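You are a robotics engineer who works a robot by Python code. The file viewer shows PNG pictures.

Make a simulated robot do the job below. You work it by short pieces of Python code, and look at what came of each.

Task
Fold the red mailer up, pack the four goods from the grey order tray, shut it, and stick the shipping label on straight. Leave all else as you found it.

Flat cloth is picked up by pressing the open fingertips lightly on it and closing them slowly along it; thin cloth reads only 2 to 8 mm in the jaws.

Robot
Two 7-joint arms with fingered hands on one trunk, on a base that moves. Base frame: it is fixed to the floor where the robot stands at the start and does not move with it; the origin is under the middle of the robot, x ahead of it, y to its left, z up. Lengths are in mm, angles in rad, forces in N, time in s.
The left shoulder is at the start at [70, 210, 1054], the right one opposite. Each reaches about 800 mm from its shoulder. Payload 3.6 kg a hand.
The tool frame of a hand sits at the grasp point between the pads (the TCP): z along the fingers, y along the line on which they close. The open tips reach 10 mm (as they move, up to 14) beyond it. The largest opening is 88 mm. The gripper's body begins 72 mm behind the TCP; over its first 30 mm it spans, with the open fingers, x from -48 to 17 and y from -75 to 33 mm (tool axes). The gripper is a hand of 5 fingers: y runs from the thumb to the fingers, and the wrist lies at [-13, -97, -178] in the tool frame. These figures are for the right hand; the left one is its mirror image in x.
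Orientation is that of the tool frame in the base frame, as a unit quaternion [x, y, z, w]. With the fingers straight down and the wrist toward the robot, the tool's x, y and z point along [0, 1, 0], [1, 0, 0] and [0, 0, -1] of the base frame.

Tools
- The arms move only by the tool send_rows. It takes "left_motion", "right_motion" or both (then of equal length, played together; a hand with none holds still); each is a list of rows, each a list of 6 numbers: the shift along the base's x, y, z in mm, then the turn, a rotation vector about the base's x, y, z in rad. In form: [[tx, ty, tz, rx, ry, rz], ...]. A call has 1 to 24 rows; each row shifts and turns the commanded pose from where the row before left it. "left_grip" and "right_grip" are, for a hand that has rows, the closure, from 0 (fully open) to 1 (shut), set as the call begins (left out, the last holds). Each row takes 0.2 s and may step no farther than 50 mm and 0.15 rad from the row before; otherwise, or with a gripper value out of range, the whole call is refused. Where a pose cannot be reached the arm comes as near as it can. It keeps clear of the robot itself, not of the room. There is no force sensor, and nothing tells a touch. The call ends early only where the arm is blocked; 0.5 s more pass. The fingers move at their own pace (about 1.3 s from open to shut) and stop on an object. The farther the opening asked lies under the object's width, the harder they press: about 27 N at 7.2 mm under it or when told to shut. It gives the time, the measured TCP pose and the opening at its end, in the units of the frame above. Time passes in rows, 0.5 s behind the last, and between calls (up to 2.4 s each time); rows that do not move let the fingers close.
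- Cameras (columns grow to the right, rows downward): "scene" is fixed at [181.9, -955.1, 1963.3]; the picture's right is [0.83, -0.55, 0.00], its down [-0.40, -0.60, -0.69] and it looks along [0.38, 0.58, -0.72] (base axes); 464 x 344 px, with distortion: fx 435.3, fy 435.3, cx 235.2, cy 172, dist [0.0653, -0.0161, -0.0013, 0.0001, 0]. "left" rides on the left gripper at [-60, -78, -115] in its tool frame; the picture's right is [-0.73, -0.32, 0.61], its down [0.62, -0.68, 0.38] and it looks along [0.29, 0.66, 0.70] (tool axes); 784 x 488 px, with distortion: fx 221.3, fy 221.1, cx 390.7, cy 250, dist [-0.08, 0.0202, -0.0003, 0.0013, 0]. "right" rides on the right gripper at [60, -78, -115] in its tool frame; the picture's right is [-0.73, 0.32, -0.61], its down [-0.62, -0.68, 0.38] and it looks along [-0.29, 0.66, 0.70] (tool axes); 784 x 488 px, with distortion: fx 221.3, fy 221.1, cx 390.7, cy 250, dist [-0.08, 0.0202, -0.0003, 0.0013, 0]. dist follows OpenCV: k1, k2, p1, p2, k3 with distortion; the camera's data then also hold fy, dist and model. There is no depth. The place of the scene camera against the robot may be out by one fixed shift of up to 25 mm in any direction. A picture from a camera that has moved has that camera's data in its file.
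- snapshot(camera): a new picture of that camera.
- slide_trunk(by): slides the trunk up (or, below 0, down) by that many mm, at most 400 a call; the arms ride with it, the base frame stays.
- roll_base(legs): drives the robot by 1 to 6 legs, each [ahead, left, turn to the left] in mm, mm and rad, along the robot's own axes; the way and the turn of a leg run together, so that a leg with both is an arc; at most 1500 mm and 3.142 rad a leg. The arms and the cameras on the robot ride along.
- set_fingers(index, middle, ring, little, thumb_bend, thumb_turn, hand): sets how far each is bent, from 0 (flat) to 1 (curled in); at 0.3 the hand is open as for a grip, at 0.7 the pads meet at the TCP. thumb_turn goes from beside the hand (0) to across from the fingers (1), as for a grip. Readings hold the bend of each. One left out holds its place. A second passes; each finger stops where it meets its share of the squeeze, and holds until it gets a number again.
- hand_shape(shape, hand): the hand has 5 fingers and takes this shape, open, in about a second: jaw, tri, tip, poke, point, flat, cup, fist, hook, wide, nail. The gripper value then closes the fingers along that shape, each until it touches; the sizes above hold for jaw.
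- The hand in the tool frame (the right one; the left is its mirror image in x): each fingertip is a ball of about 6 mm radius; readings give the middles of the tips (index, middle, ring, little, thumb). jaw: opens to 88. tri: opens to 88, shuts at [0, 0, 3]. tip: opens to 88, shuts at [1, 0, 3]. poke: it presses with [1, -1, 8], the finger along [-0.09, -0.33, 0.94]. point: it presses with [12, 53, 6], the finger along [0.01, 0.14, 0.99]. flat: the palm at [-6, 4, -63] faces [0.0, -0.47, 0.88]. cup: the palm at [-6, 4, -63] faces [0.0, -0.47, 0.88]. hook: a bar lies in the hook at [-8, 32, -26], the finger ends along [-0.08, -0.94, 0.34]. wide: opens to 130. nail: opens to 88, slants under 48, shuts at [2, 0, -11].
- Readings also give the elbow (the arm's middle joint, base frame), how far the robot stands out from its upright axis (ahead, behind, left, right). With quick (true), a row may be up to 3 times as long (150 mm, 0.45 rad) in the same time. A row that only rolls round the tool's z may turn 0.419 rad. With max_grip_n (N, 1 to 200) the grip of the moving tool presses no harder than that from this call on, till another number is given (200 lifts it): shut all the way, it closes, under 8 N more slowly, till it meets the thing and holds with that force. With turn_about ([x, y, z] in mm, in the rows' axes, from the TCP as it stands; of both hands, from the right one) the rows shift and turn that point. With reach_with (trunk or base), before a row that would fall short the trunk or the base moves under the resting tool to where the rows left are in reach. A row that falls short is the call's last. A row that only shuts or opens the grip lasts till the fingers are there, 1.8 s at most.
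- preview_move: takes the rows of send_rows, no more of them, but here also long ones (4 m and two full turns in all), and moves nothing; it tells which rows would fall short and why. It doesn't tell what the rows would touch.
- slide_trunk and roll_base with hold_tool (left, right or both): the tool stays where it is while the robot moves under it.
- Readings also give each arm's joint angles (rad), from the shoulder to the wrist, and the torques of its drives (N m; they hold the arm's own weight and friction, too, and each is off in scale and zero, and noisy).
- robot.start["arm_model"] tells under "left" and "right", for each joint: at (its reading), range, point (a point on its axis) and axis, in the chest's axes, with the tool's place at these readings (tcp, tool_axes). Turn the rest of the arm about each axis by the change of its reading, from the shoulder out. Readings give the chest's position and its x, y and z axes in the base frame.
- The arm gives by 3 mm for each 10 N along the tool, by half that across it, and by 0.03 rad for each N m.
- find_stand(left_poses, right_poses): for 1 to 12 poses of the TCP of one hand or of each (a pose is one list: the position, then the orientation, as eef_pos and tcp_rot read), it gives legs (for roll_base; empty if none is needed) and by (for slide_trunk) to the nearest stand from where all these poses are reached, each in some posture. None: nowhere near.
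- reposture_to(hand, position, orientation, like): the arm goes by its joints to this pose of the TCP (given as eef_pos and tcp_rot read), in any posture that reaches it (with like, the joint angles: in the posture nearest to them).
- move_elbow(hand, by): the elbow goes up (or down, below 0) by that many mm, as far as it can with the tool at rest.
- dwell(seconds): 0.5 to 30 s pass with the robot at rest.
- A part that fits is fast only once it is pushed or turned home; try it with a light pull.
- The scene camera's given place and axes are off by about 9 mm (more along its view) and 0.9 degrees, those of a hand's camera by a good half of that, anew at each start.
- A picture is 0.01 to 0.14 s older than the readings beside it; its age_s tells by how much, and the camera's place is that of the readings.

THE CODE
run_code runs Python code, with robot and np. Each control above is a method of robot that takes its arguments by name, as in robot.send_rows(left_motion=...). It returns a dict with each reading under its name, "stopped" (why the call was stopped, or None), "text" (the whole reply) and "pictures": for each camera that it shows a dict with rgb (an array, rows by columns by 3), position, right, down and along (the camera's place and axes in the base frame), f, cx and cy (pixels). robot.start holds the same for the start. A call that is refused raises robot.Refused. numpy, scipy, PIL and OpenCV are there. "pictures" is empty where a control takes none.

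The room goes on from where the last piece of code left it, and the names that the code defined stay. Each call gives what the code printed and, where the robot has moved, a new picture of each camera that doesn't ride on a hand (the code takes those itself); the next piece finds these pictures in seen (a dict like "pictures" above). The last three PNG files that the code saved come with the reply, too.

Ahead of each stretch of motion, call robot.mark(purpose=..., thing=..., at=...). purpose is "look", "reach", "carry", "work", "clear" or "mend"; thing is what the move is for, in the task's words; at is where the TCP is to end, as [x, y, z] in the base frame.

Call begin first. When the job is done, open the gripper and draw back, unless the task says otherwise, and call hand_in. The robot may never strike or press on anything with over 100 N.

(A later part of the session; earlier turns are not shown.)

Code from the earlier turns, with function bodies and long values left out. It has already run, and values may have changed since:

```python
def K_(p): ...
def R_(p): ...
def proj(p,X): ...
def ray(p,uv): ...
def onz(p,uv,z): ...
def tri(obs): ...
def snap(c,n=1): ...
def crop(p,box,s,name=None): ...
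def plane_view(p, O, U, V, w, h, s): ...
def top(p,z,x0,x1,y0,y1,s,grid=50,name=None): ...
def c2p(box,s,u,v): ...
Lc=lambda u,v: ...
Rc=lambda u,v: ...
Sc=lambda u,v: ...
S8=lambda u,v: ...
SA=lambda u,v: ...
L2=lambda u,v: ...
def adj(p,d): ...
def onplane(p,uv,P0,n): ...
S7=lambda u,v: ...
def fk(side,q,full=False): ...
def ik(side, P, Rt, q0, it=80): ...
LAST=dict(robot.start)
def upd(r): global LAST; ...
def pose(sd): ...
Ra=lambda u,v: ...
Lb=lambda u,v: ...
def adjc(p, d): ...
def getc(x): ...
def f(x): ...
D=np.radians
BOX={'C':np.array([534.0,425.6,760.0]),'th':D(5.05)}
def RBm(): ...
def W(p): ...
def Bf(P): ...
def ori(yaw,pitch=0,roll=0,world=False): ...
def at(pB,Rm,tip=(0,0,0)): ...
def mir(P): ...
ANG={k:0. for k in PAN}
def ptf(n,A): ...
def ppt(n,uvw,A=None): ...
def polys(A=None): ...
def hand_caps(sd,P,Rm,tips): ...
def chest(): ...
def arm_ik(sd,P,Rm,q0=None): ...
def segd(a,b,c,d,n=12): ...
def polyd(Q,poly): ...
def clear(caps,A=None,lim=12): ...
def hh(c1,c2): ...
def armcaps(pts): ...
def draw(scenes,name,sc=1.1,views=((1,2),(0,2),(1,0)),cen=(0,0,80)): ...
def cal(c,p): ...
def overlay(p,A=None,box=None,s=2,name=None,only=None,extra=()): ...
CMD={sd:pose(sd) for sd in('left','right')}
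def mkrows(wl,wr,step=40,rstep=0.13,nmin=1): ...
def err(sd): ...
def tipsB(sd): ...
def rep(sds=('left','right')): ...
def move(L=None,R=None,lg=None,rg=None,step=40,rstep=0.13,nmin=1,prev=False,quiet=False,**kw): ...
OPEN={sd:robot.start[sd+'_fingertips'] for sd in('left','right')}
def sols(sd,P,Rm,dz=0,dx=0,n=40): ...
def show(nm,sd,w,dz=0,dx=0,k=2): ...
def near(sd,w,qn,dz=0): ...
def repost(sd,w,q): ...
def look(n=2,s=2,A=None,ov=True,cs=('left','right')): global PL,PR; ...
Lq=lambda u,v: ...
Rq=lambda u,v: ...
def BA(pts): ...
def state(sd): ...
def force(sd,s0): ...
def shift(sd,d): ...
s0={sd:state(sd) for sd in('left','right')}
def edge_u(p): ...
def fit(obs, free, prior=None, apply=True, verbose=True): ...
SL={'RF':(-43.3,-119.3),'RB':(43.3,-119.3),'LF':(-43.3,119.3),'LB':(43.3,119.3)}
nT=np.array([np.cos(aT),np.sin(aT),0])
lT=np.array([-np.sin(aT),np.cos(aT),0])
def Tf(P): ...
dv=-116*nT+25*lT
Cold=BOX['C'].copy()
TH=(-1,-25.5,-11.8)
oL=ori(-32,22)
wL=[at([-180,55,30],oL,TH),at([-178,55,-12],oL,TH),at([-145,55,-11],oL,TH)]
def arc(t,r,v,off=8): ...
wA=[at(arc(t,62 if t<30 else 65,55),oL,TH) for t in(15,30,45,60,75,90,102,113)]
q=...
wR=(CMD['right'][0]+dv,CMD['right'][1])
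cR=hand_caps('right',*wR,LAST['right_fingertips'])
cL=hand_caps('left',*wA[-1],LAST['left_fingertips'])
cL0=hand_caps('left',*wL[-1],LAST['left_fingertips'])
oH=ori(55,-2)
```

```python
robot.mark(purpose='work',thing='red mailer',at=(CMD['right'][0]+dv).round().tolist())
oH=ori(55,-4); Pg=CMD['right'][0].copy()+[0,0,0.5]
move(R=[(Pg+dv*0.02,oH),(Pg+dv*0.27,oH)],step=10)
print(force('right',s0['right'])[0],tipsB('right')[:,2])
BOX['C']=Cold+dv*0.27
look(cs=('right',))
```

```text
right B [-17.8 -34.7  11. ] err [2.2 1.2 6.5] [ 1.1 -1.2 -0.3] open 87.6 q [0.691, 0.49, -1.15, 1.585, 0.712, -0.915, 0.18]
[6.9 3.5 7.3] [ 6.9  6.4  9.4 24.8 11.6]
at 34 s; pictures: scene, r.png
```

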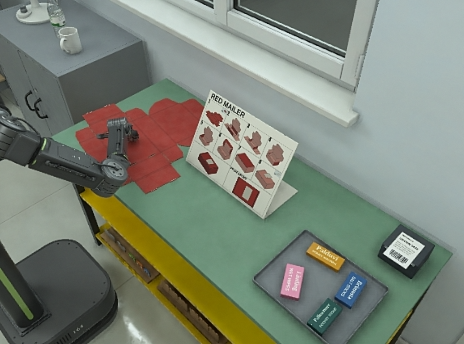

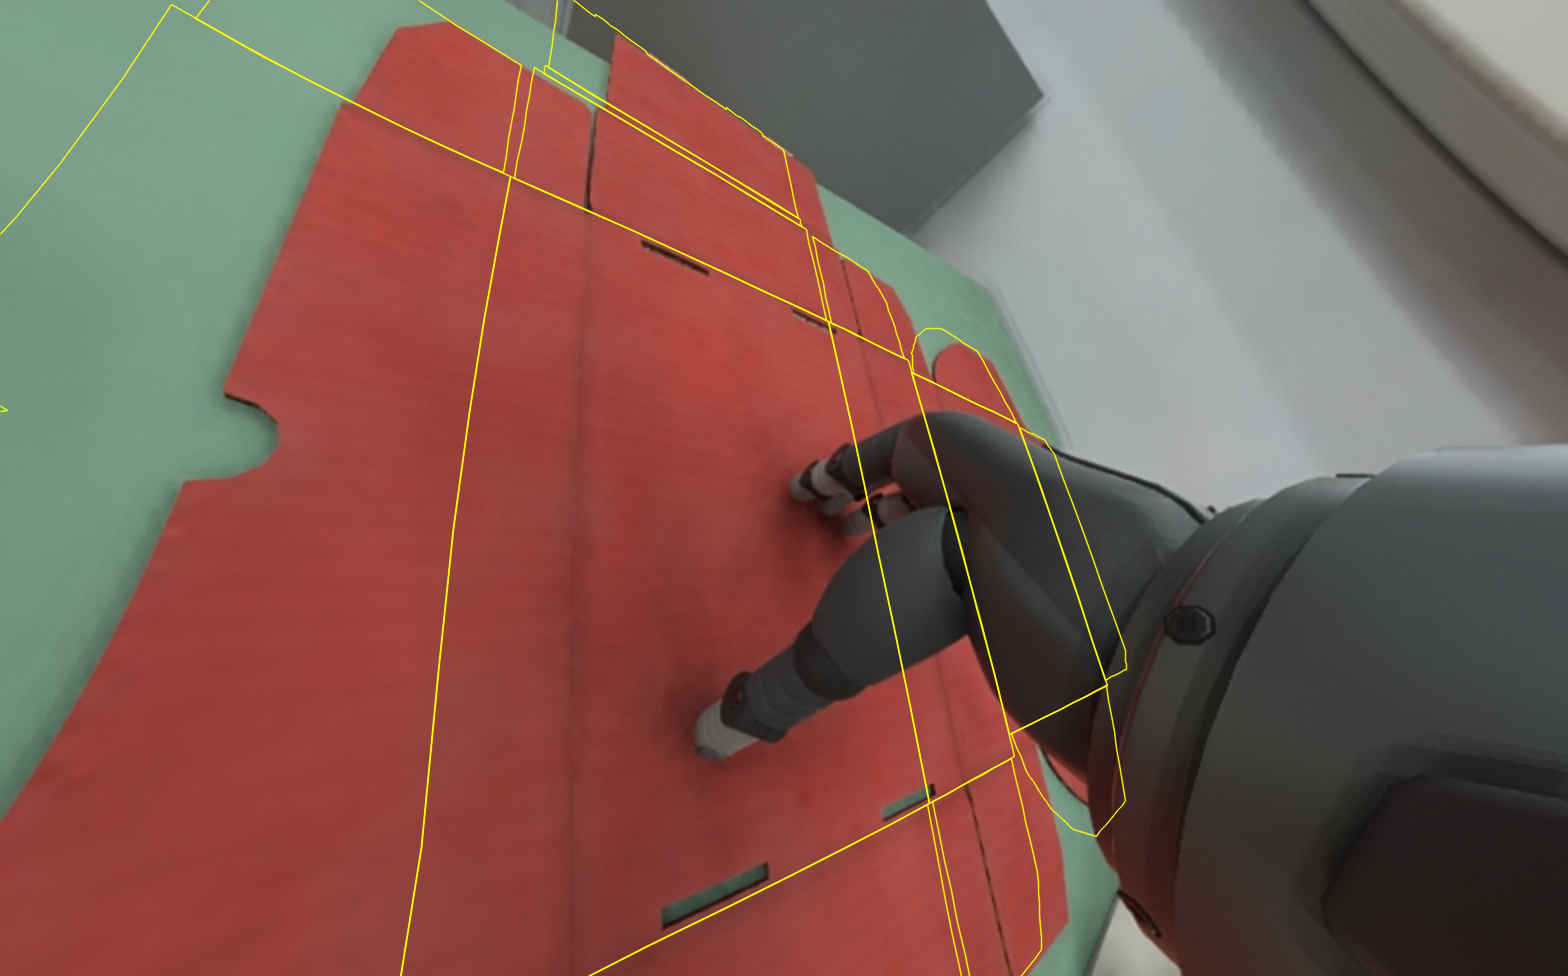

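```python
BOX['C']=Cold.copy()
fit([(PR,L2(715,897),'base',SL['RF']),(PR,L2(908,803),'base',SL['RB']),(PR,L2(675,257),'base',SL['LF']),(PR,L2(813,321),'base',SL['LB']),
     (PR,L2(183,481),'front',(-159.4,-11.3)),(PR,L2(225,394),'front',(-159.4,11.3)),(PR,L2(341,102),'front',(-159,123)),(PR,L2(616,36),'inL',(-76,286.5)),(PR,L2(449,21),'eFL',(-141,200))],['x','y','z','th'])
BOX['C'][2]=763.0
Cold=BOX['C'].copy()
IL=(0.6,49.1,1.9); IR=(-8.9,50.2,3.4)
oPL=ori(-5,-9); oPR=ori(12,-9)
for sd,w in(('left',at([93,233,5],oPL,IL)),('right',at([93,-243,5],oPR,IR))):
    print(arm_ik(sd,*w)[:3],arm_ik(sd,w[0]+dv,w[1])[:3])
    for nm,a,b,r in hand_caps(sd,*w,OPEN[sd]):
        if nm in('t0','t1','t2','t3','f0','f3','t4'): print(nm,Bf(b).round(),Tf(b),b[2].round(),end=' | ')
    print()
move(L=[at([-90,130,70],ori(-20,8),IL),at([88,233,45],oPL,IL),at([95,233,14],oPL,IL)],R=[shift('right',[5,-12,28]),at([92,-235,40],oPR,IR),at([95,-243,14],oPR,IR)],prev=True);
```

```text
{'x': 534.9, 'y': 427.0, 'z': 761.9, 'th': 3.4} res [1.7 0.5 0.9 1.5 1.4 2.3 0.9 1.8 1.1]
(array([ 0.614,  0.453, -0.59 ,  1.225,  0.617, -1.099,  0.103]), np.float64(0.0019491334862427121), np.float64(3.0592144156015706e-06)) (array([ 0.229,  0.692, -0.471,  1.759,  0.594, -1.161,  0.268]), np.float64(0.01048382873638875), np.float64(1.376941270302535e-05))
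f0 [101. 227.  43.] [[332.1 -55.2]] 806.0 | t0 [ 93. 227.   5.] [[324.1 -53.7]] 768.0 | t1 [ 95. 242.   4.] [[328.6 -40.1]] 767.0 | t2 [ 96. 255.   7.] [[331.4 -27.2]] 770.0 | f3 [ 98. 269.  55.] [[336.2 -13.5]] 818.0 | t3 [ 98. 268.  23.] [[335.8 -14.6]] 786.0 | t4 [ -4. 240.  22.] [[230.2 -26.6]] 785.0 | 
(array([ 0.574,  0.802, -0.906,  1.611,  0.646, -1.049,  0.651]), np.float64(0.0012046703275239033), np.float64(1.975974062642042e-06)) (array([ 0.31 ,  0.978, -0.899,  2.052,  0.434, -1.125,  0.948]), np.float64(0.041785915817165946), np.float64(0.00027603311809799836))
f0 [  98. -229.   45.] [[ 259.9 -505.2]] 808.0 | t0 [  89. -230.    7.] [[ 251.4 -505.4]] 770.0 | t1 [  93. -243.    5.] [[ 253.  -518.7]] 768.0 | t2 [  96. -257.    8.] [[ 253.9 -533. ]] 771.0 | f3 [ 100. -270.   57.] [[ 256.4 -546.4]] 820.0 | t3 [ 100. -269.   25.] [[ 256.3 -545.2]] 788.0 | t4 [  -5. -255.   24.] [[ 153.9 -516. ]] 787.0 | 
12 rows; every row is in reach
left fingertips at the last pose, as now bent (base frame): [[595.0, 664.0, 793.0], [571.0, 674.0, 827.0], [570.0, 687.0, 834.0], [570.0, 696.0, 839.0], [544.0, 666.0, 803.0]]
right fingertips at the last pose, as now bent (base frame): [[639.0, 204.0, 779.0], [647.0, 190.0, 777.0], [648.0, 176.0, 781.0], [651.0, 163.0, 796.0], [547.0, 172.0, 796.0]]
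at 34 s; pictures: scene
```

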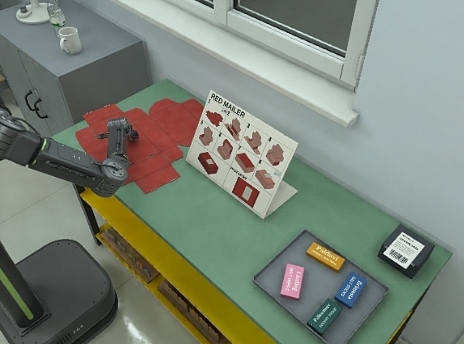

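```python
robot.mark(purpose='reach',thing='red mailer side flaps',at=at([91,-243,5],oPR,IR)[0].round().tolist())
move(L=[at([-90,130,70],ori(-20,8),IL),at([84,233,40],oPL,IL),at([91,233,11],oPL,IL)],R=[shift('right',[8,-14,30]),at([88,-235,38],oPR,IR),at([91,-243,11],oPR,IR)],lg=0.0,step=35,nmin=2)
s0={sd:state(sd) for sd in('left','right')}; print(tipsB('left')[[0,4]],tipsB('right')[[0,1,4]])
doneL=doneR=False
for i in range(6):
    d=-4 if i==0 else -1.7
    move(L=None if doneL else [shift('left',[0,0,d])],R=None if doneR else [shift('right',[0,0,d])],quiet=True)
    FL,dl=force('left',s0['left']); FR,dr=force('right',s0['right'])
    print(i,'L',FL,dl,tipsB('left')[0],'R',FR,dr,tipsB('right')[1])
    doneL=doneL or FL[2]>3.0; doneR=doneR or FR[2]>3.0
    if doneL and doneR: break
print(Bf(CMD['left'][0]+CMD['left'][1]@IL),Bf(CMD['right'][0]+CMD['right'][1]@IR))
look()
```

```text
left B [ 41.7 237.9  18.7] err [-1.2  1.3 -1.9] [-0.1  0.1  0. ] open 82.4 q [0.585, 0.454, -0.539, 1.279, 0.597, -1.143, 0.098]
right B [  41.7 -245.5   22.8] err [ 0.5 -1.   0.6] [0.1 0.3 0. ] open 87.6 q [0.586, 0.829, -0.918, 1.653, 0.661, -1.065, 0.672]
[[ 88.9 233.6   8.5]
 [ -7.1 242.6  25.3]] [[  87.8 -229.4   12.9]
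 [  91.3 -243.6   10.6]
 [  -8.7 -256.3   29.5]]
0 L [ 0.4  0.4 -0.4] [ 0.1 -1.6 -3.7] [ 88.8 233.7   6.1] R [ 1.3 -0.2 -2.3] [ 0.5 -0.2 -3.7] [  90.6 -243.6    6.7]
1 L [-0.2  0.3  0.5] [-1.1 -1.6 -5.6] [ 90.1 231.5   4.9] R [ 0.9 -0.1 -1.4] [-0.1  0.4 -6.1] [  90.4 -243.5    4.9]
2 L [-0.5  0.3  1. ] [ 0.2 -1.5 -6.2] [ 87.9 232.8   3.5] R [ 0.2 -0.3 -0.7] [ 0.5 -1.2 -8. ] [  90.5 -243.     4.1]
3 L [-0.1  0.3  1.5] [-0.3 -0.9 -9.4] [ 88.5 233.2   1.1] R [ 0.3 -0.7 -0.1] [ 0.4 -0.3 -8.8] [  92.6 -243.4    3. ]
4 L [-0.2  0.5  3.8] [  0.6  -1.9 -10.6] [ 88.7 231.8   1.8] R [ 1.6 -0.2  1. ] [  1.4  -1.  -10. ] [  91.  -244.6    5.2]
5 L [-0.7  0.2  3.6] [  0.6  -1.8 -10.6] [ 89.7 231.5   2.4] R [ 1.  -0.6  4.5] [  2.2  -1.  -10.7] [  91.8 -243.5    3.4]
[ 91.  233.    0.2] [  91.  -243.    -1.5]
at 43 s; pictures: scene, l.png, r.png
```

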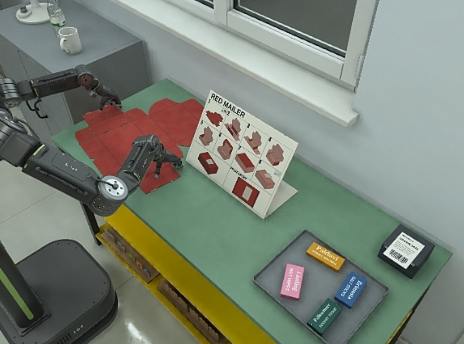

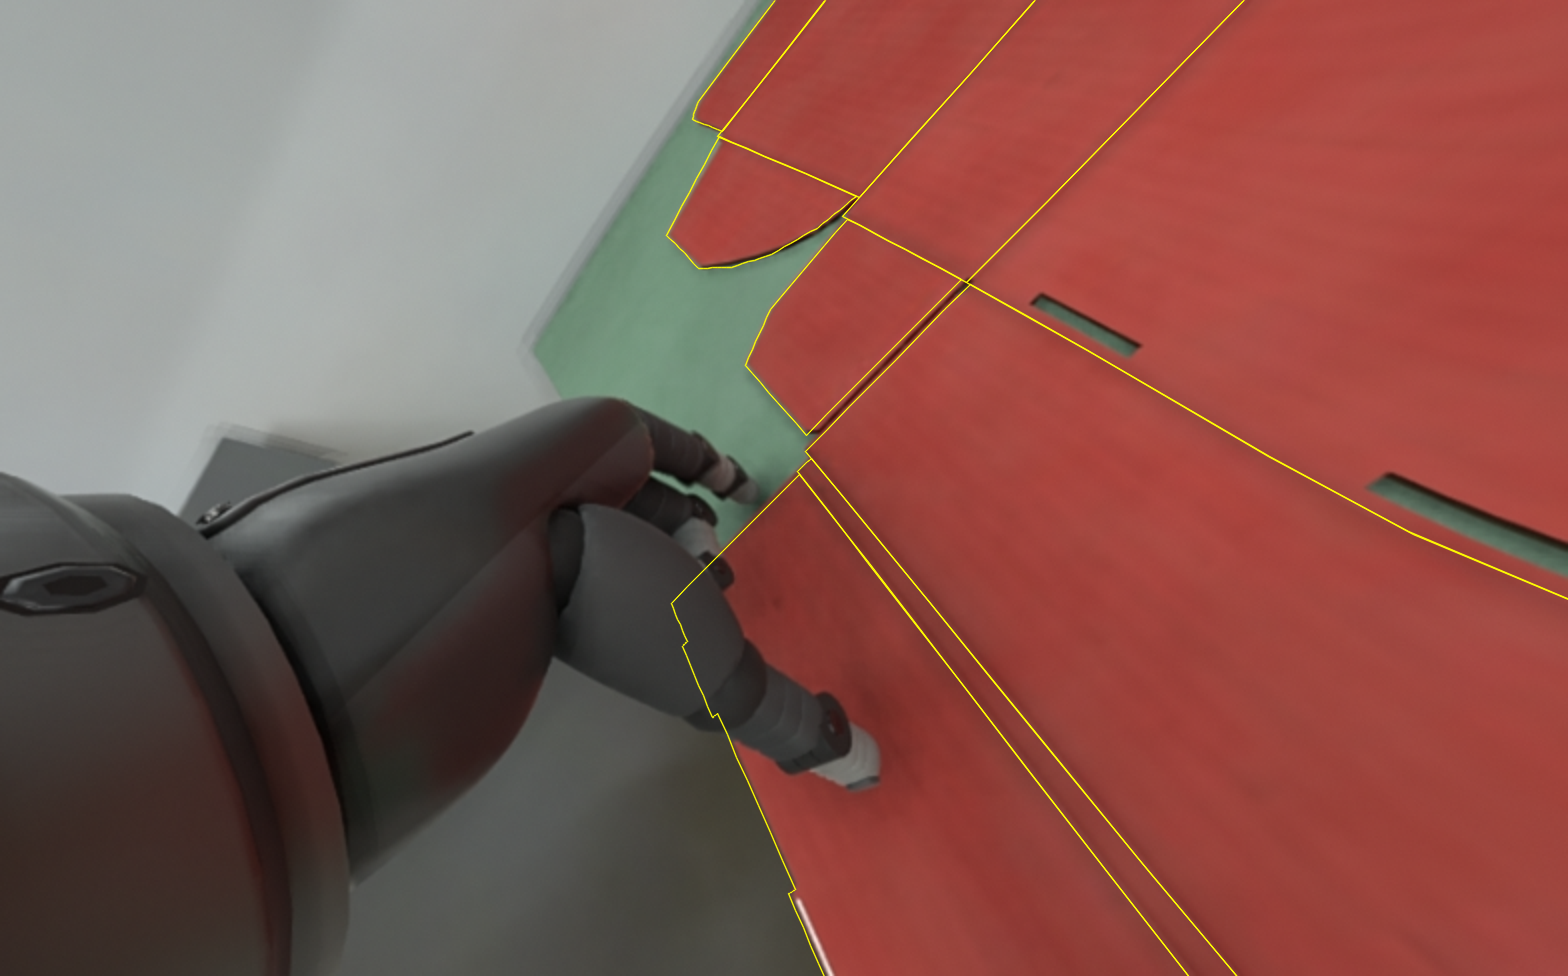

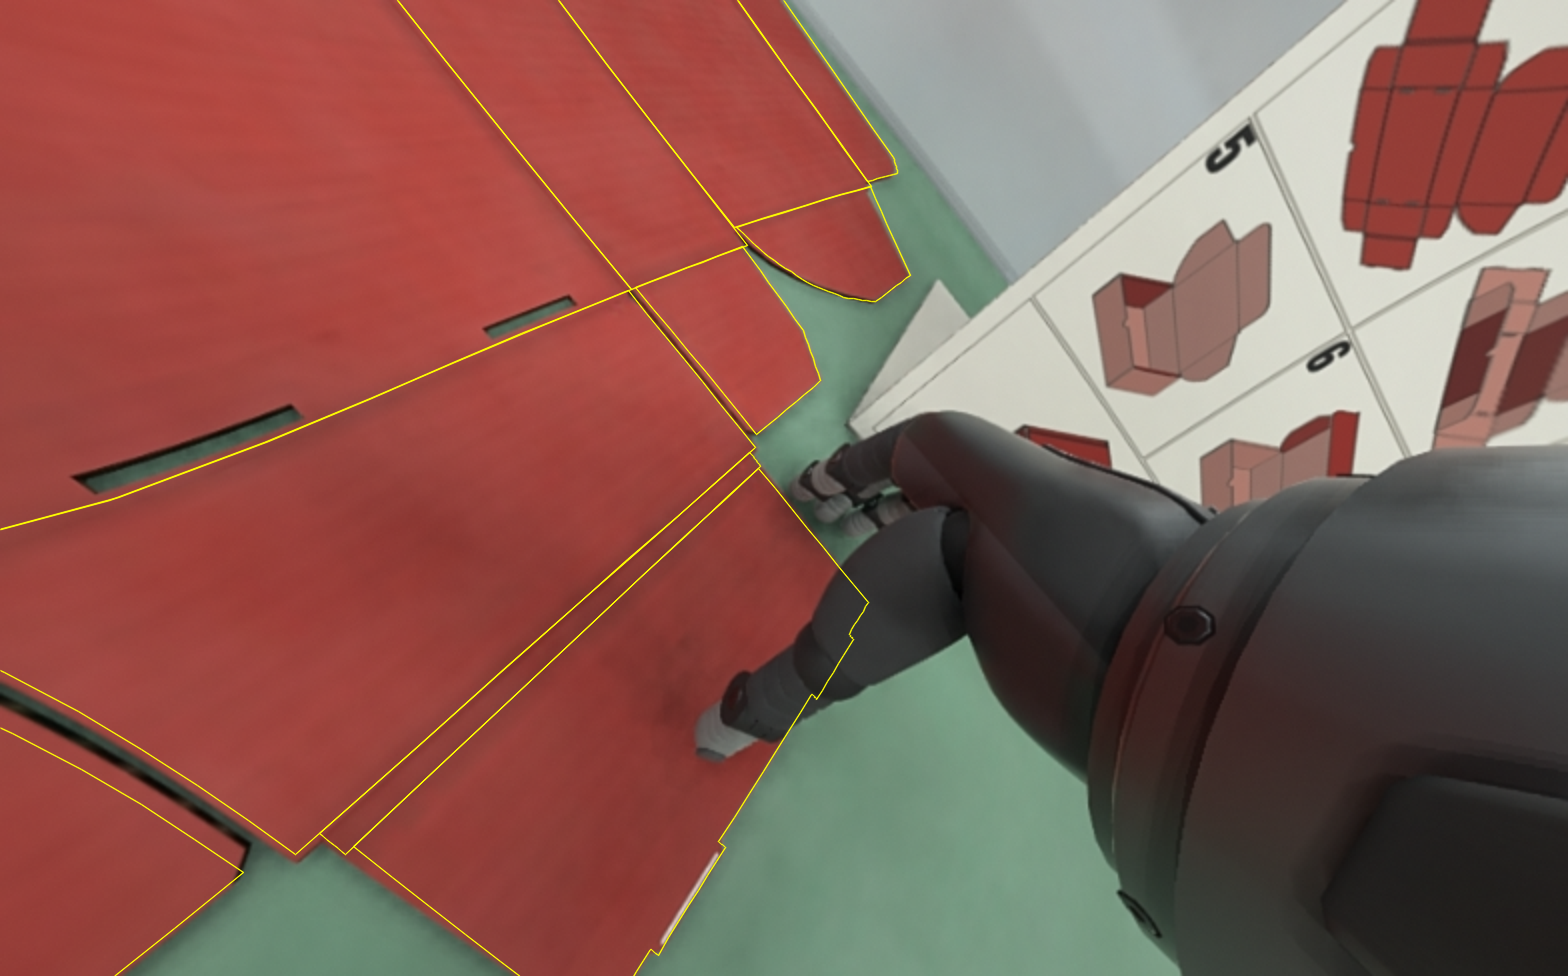

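```python
robot.mark(purpose='work',thing='red mailer',at=shift('right',[-130,7,0])[0].round().tolist())
move(L=[shift('left',[-50,2,0])],R=[shift('right',[-52,2,0.3])],step=10)
print(force('left',s0['left'])[0],force('right',s0['right'])[0],tipsB('left')[0],tipsB('right')[:2])
BOX['C']=Cold+RBm()@np.array([-39,2,0])
look()
```

```text
left B [ -6.6 238.3  12. ] err [ 0.5 -0.3  2.2] [-0.3 -0.6  0. ] open 77.6 q [0.421, 0.545, -0.51, 1.499, 0.579, -1.147, 0.171]
right B [  -9.2 -243.3   15. ] err [ 1.6 -0.8  5. ] [ 0.1 -0.6 -0.1] open 82.7 q [0.471, 0.909, -0.934, 1.831, 0.552, -1.056, 0.817]
[ 3.7 -0.5  5. ] [5.  0.9 4.2] [ 37.8 233.4   3.1] [[  37.1 -227.7    5.9]
 [  39.6 -242.     4.9]]
at 48 s; pictures: scene, l.png, r.png
```

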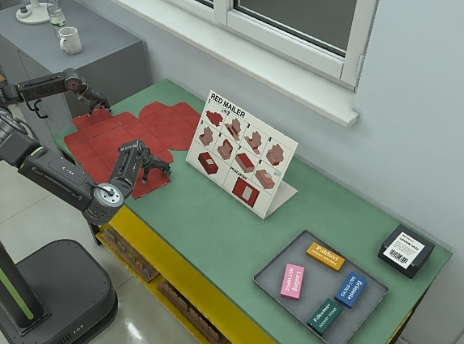

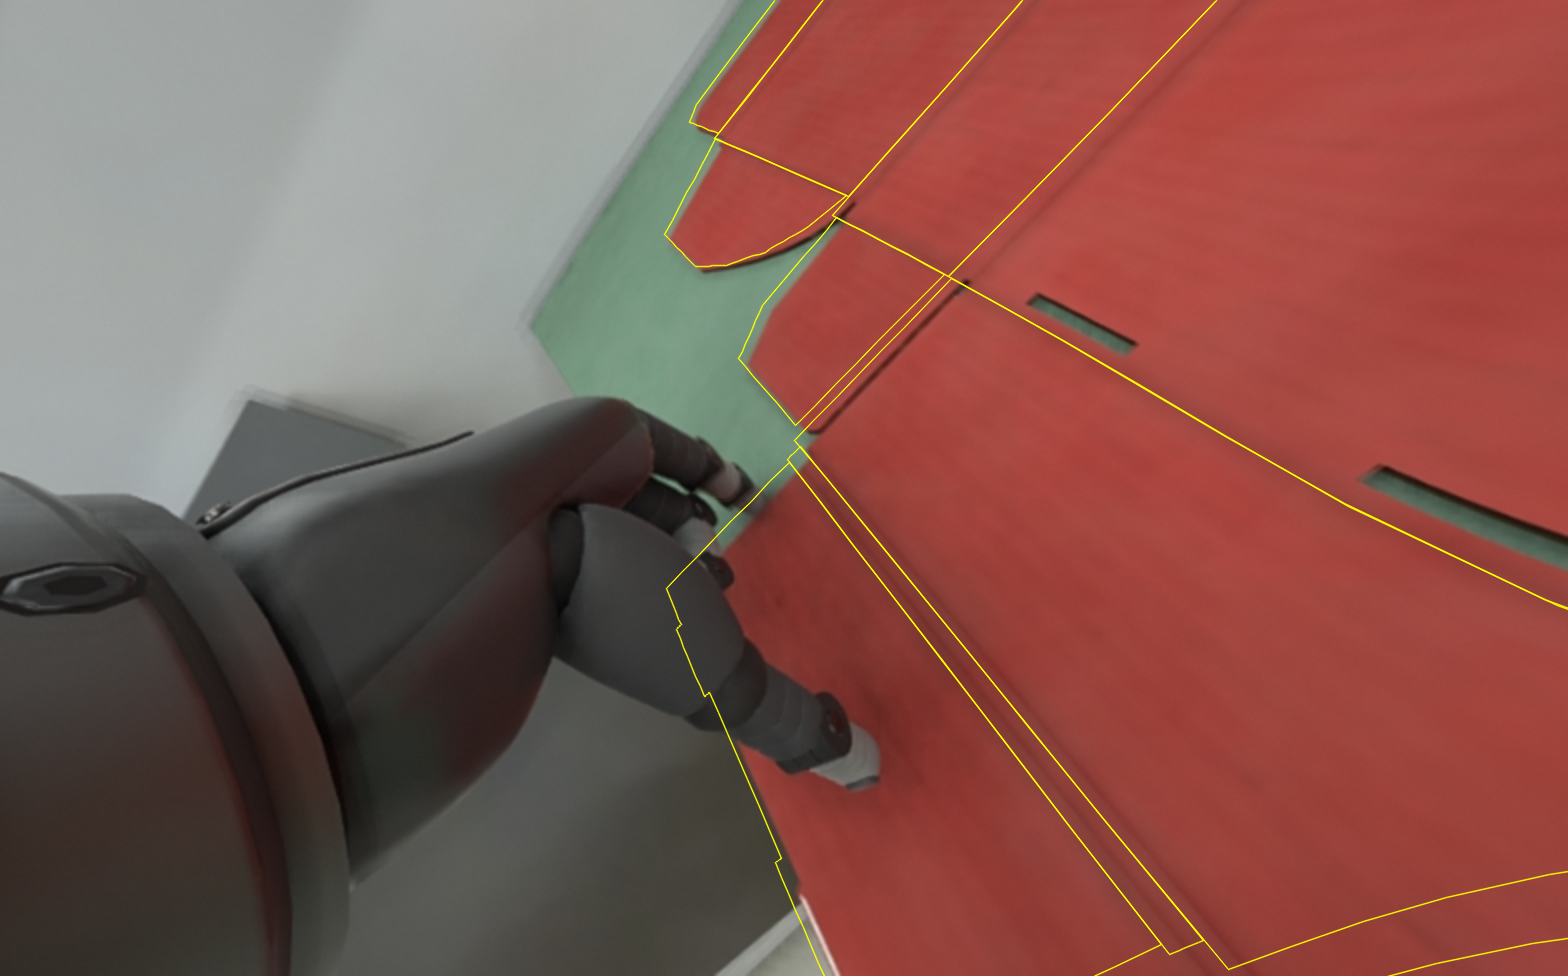

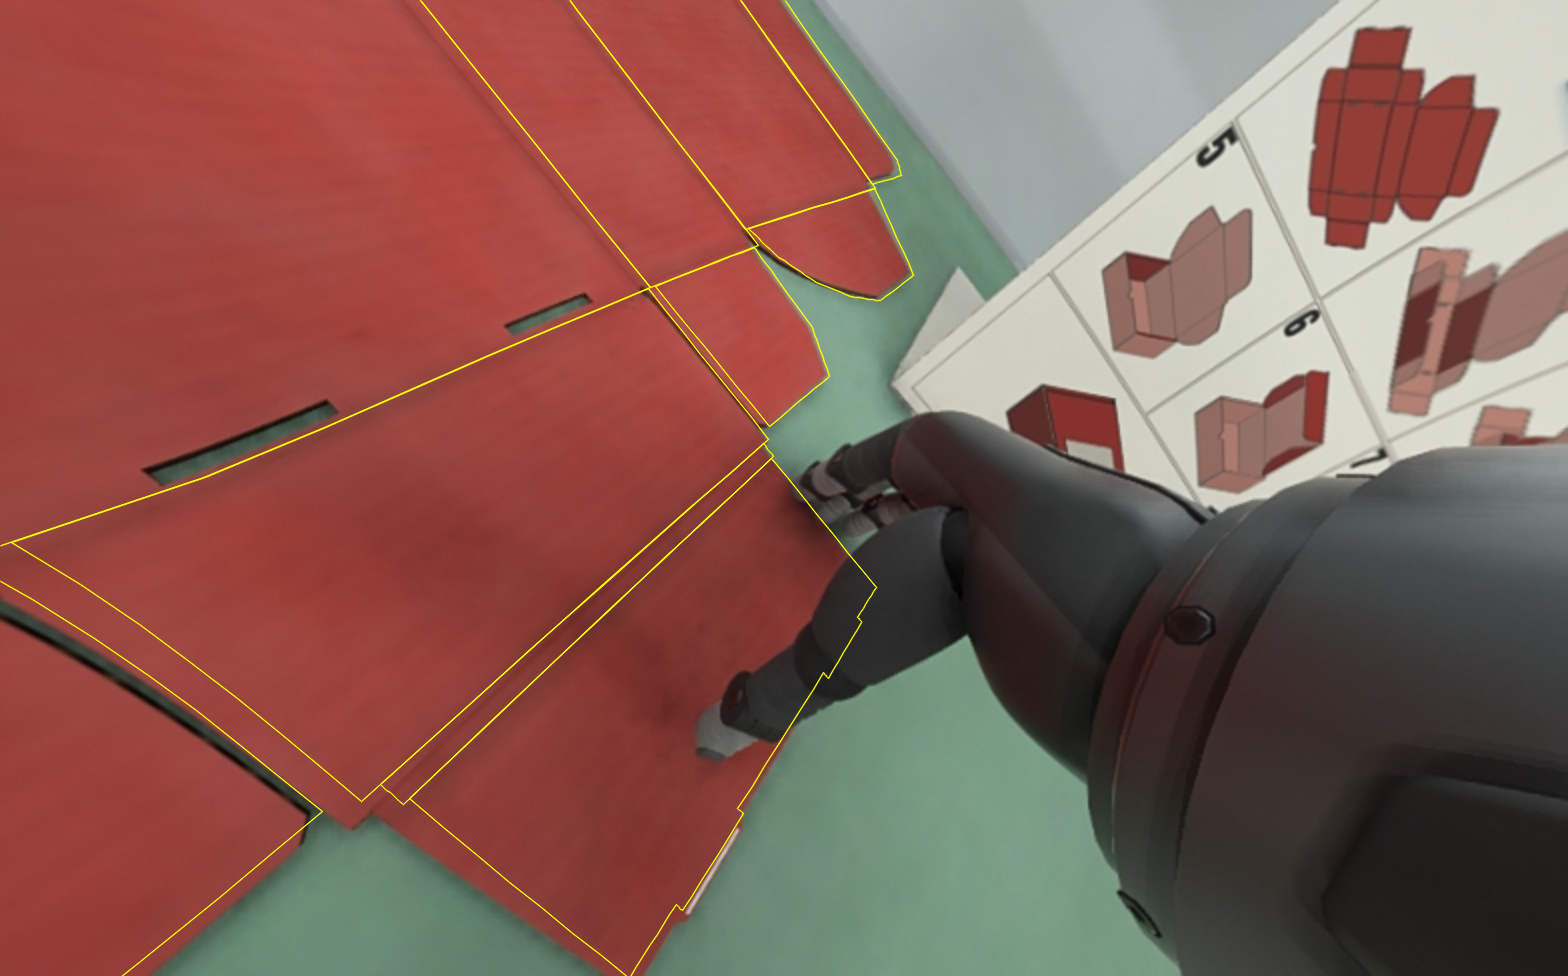

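```python
move(L=[shift('left',[-70,5,0.5])],R=[shift('right',[-76,5,0.5])],step=11)
print(force('left',s0['left'])[0],force('right',s0['right'])[0],tipsB('left')[0],tipsB('right')[:2])
BOX['C']=Cold+dv
look()
```

```text
left B [-37.2 242.2  12.5] err [0.8 0.6 2.2] [-0.1 -0.4  0.2] open 75.8 q [0.199, 0.686, -0.443, 1.777, 0.581, -1.157, 0.262]
right B [ -47.3 -240.4   14.8] err [ 0.5 -0.9  4.3] [ 0.1 -0.3  0. ] open 83.9 q [0.298, 1.009, -0.934, 2.093, 0.396, -1.112, 1.002]
[ 4.  -1.1  3.8] [4.6 1.1 2.3] [  3.9 239.1   2.2] [[  -8.7 -227.4    4.6]
 [  -0.8 -240.     3.8]]
at 54 s; pictures: scene, l.png, r.png
```

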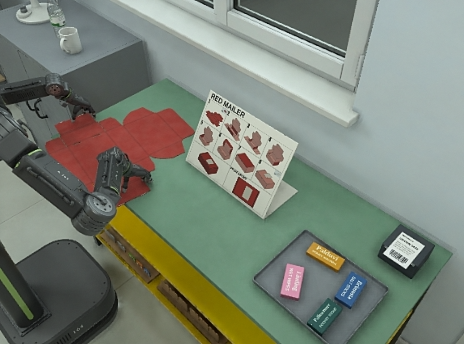

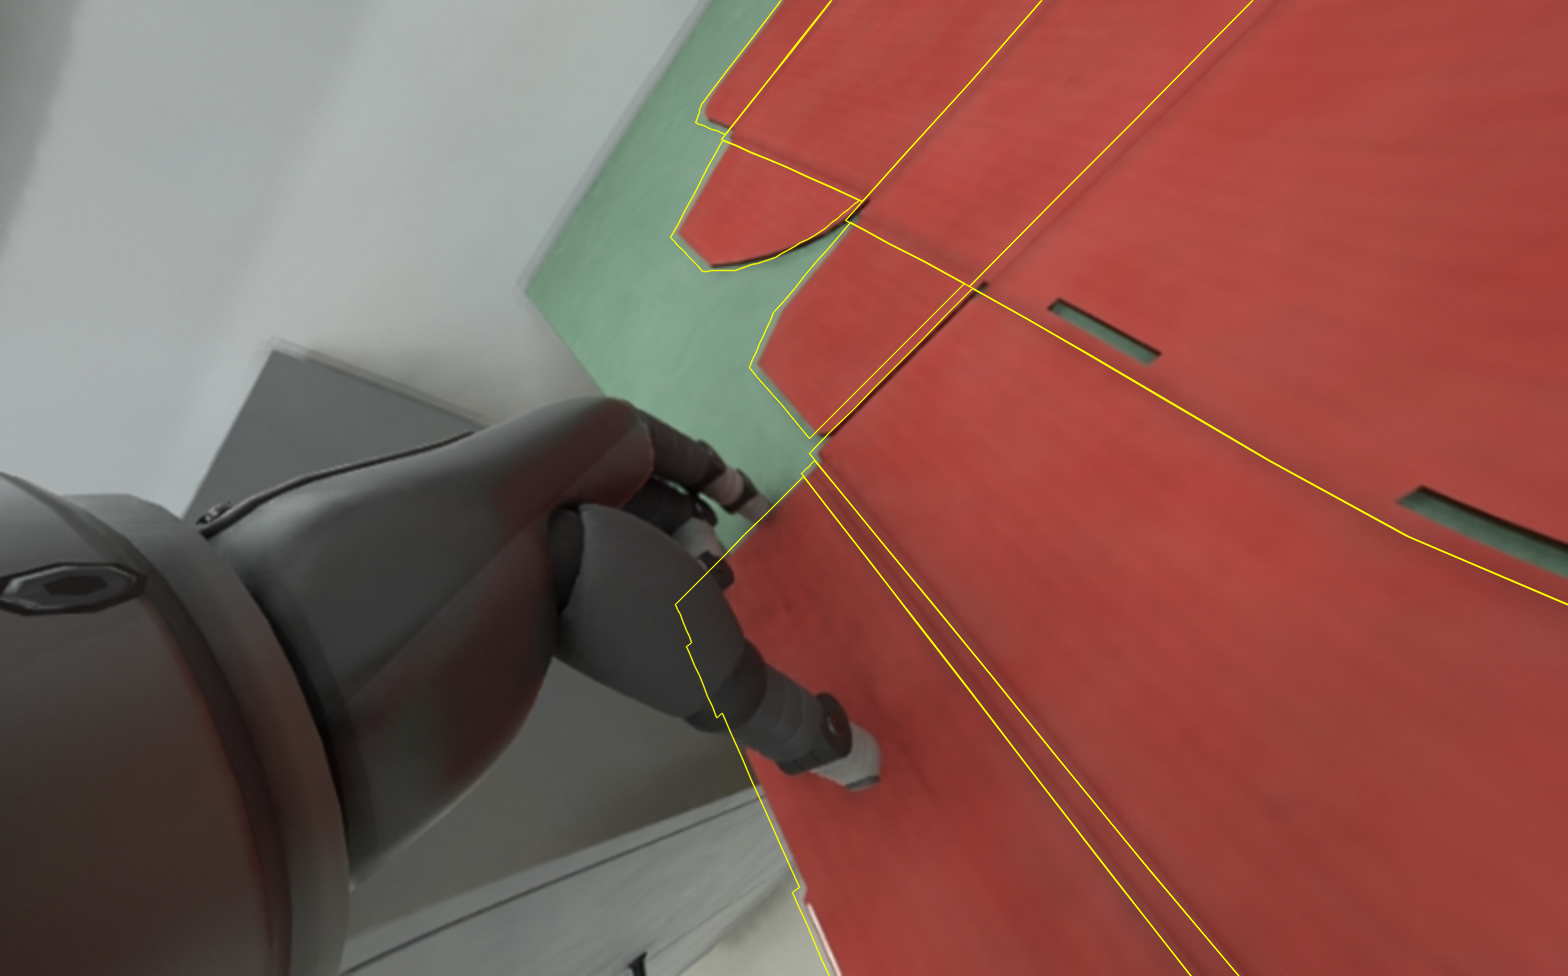

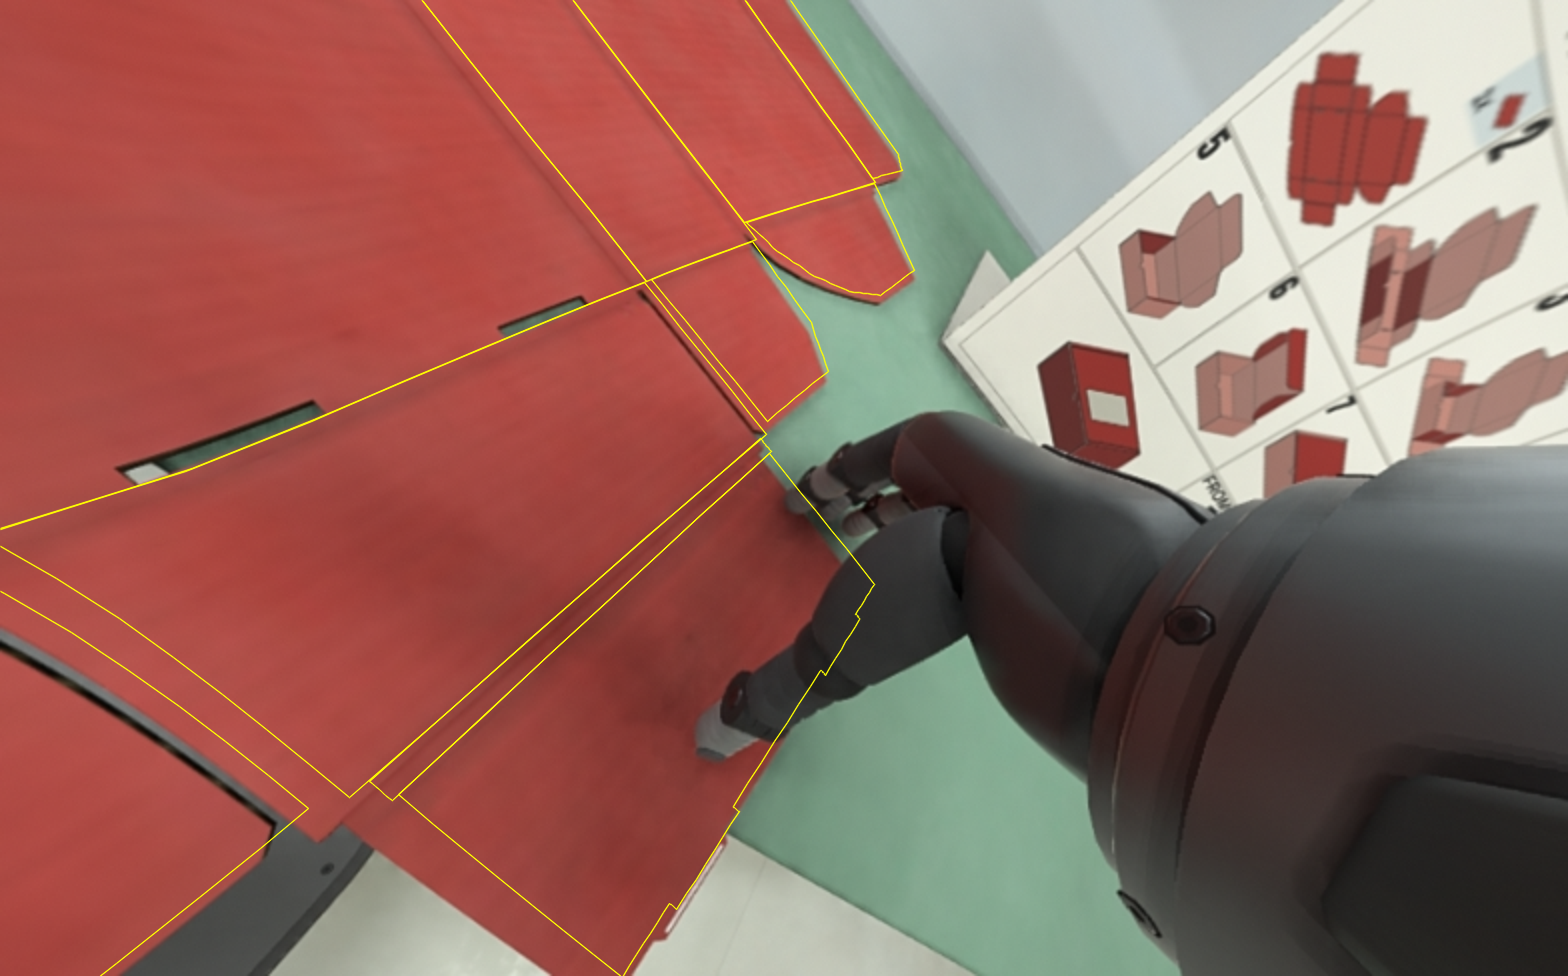

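```python
fit([(PR,L2(222,442),'base',SL['RF']),(PR,L2(543,317),'base',SL['RB']),(PL,L2(1104,332),'base',SL['LB']),(PR,L2(318,840),'outR',(-82,-204)),(PR,L2(825,379),'eBR',(142,-200)),(PL,L2(757,364),'eBL',(142,200)),(PL,L2(711,266),'duL',(229,184)),(PR,L2(877,302),'duR',(229,-183))],['x','y','th'])
print(Tf(W([[0,0,0],[-159,124,0],[-159,-124,0],[-82,-124,0],[-82,-204,0],[-76,-287,0],[-76,287,0],[76,287,0]])))
oH=ori(55,2); oL=ori(-32,22)
robot.mark(purpose='reach',thing='red mailer front wall',at=at([-178,55,-10],oL,TH)[0].round().tolist())
move(L=[shift('left',[3,0,28]),at([-150,120,50],ori(-22,10),TH),at([-182,58,28],oL,TH)],R=[shift('right',[3,0,28]),at([14,-60,32],ori(48,0)),at([14,-42,13],oH)],lg=0.55,step=35,nmin=2)
s0['right']=state('right')
for i in range(5):
    move(R=[shift('right',[0,0,-4 if i==0 else -2])],L=[at([-180,55,-11],oL,TH)] if i==0 else None,quiet=True,step=14)
    FR,dr=force('right',s0['right']); print(i,FR,dr,tipsB('right')[:,2])
    if FR[2]>5.5: break
print(tipsB('left'),Bf(CMD['right'][0]))
look()
```

```text
{'x': 409.9, 'y': 424.1, 'th': 3.0} res [3.6 0.9 1.6 1.4 1.4 1.  0.9 0.8]
[[  75.2 -241. ]
 [ -62.1  -93.4]
 [-101.4 -338.3]
 [ -25.4 -350.5]
 [ -38.  -429.5]
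 [ -45.2 -512.4]
 [  45.6   54.4]
 [ 195.7   30.3]]
left B [-157.7   43.2   26.1] err [-0.  -0.8 -0.5] [ 0.  -0.3  0.1] open 39.9 q [-0.689, 0.705, -0.497, 2.314, -0.087, -0.36, 0.258]
right B [ 13.2 -40.6  13.4] err [-0.8  1.4  0.4] [ 0.  -0.   0.1] open 87.5 q [0.508, 0.618, -1.201, 1.953, 0.403, -0.932, 0.463]
0 [-0.6 -0.5  0.6] [-0.2  0.4 -4.1] [ 9.3  9.9 12.5 27.8  6.7]
1 [0.8 0.7 1.5] [-2.   0.  -6.5] [ 6.8  7.4 10.  25.3  4.4]
2 [-0.1 -0.5  5.6] [-1.4 -0.3 -7.2] [ 6.2  6.8  9.4 24.7  3.8]
[[-139.9   30.2    6.6]
 [-167.5   56.2   21.5]
 [-165.1   71.1   28.6]
 [-162.4   81.8   32.3]
 [-180.6   55.4  -12.2]] [ 14. -42.   5.]
at 60 s; pictures: scene, l.png, r.png
```

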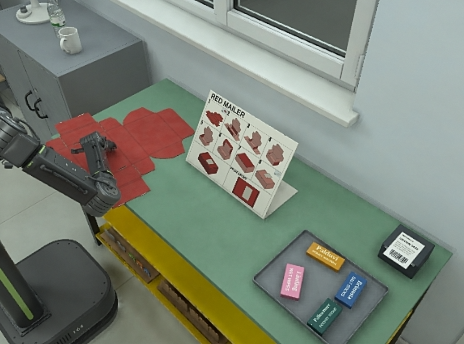

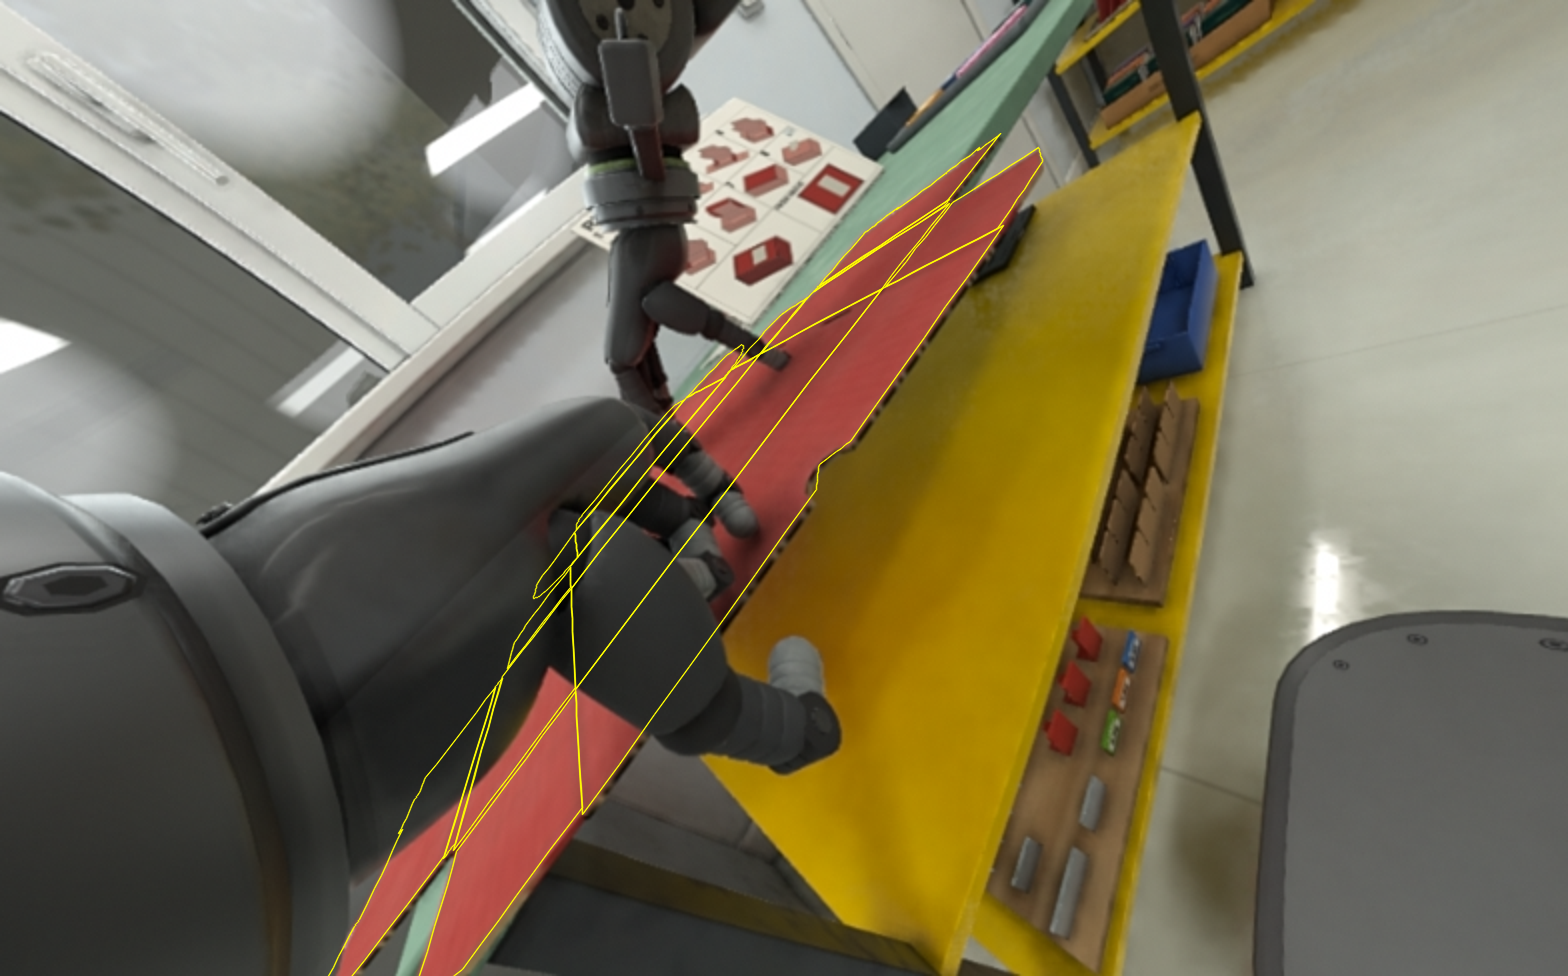

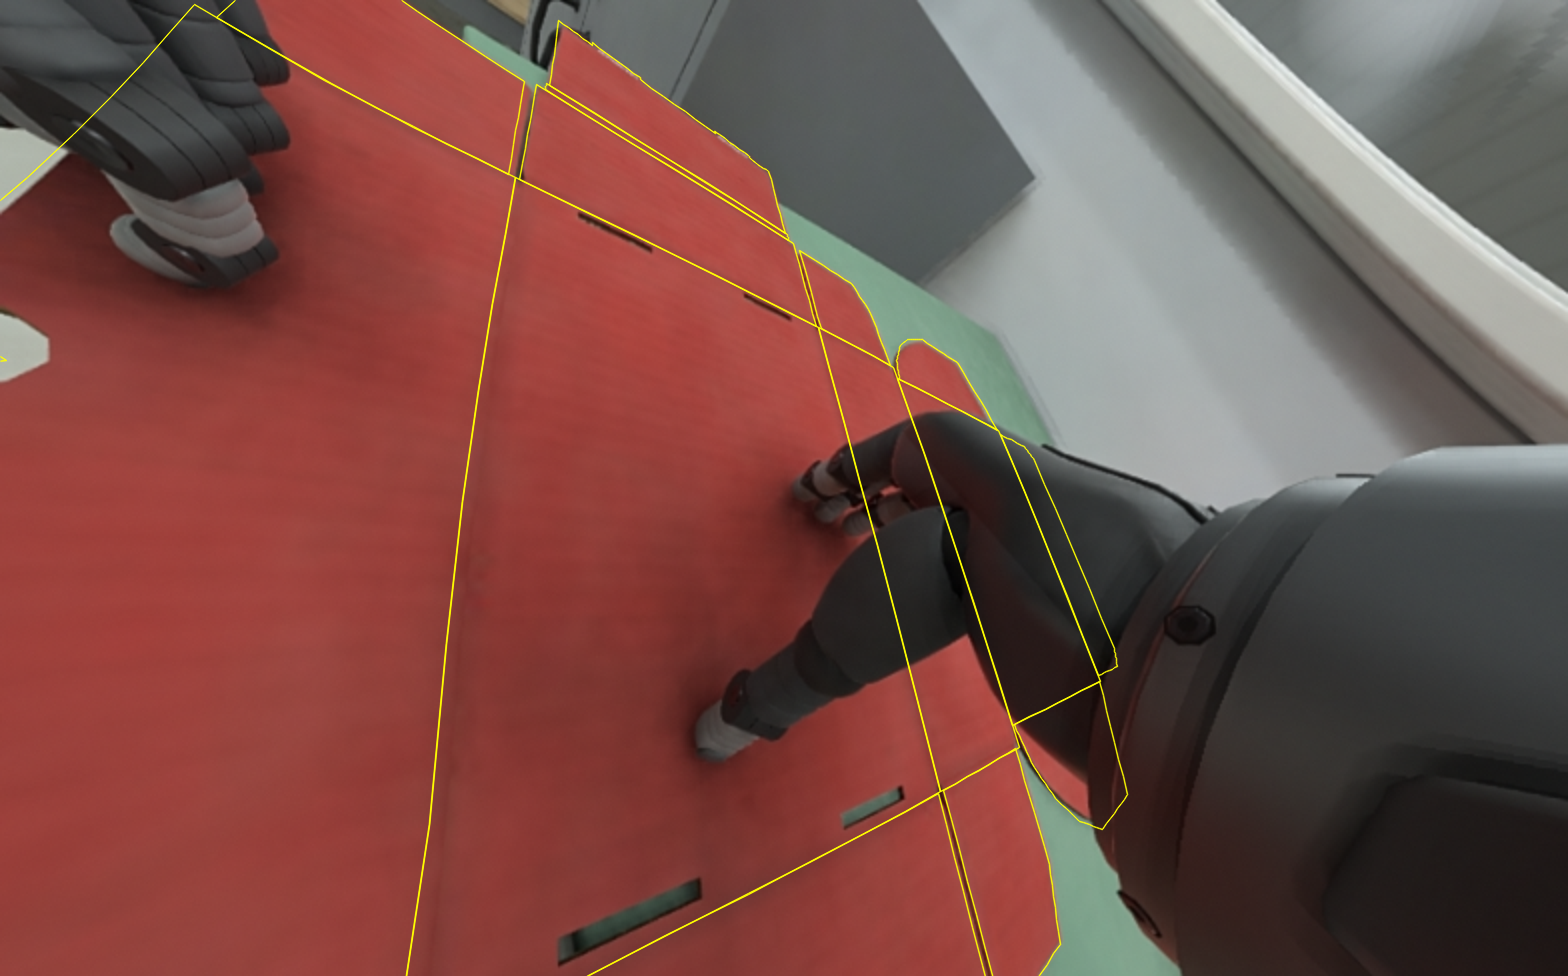

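```python
oL=ori(-32,30)
robot.mark(purpose='work',thing='red mailer front wall',at=at(arc(112,64,55),oL,TH)[0].round().tolist())
move(L=[at([-162,55,-11],oL,TH),at([-146,55,-10],oL,TH)]+[at(arc(t,62,55),oL,TH) for t in(10,22,34,46,58,70)],step=16)
ANG['front']=70
print(force('right',s0['right'])[0],tipsB('left')[[0,4]])
look()
```

```text
left B [-88.8  41.4  55.5] err [-0.8  0.4 -2.6] [0.1 0.3 0.2] open 41.6 q [-0.457, 0.709, -0.543, 2.274, 0.007, -0.339, 0.293]
[ 2.5 -0.5  8.2] [[ -74.7   32.2   77.5]
 [-114.1   55.4   53.4]]
at 62 s; pictures: scene, l.png, r.png
```

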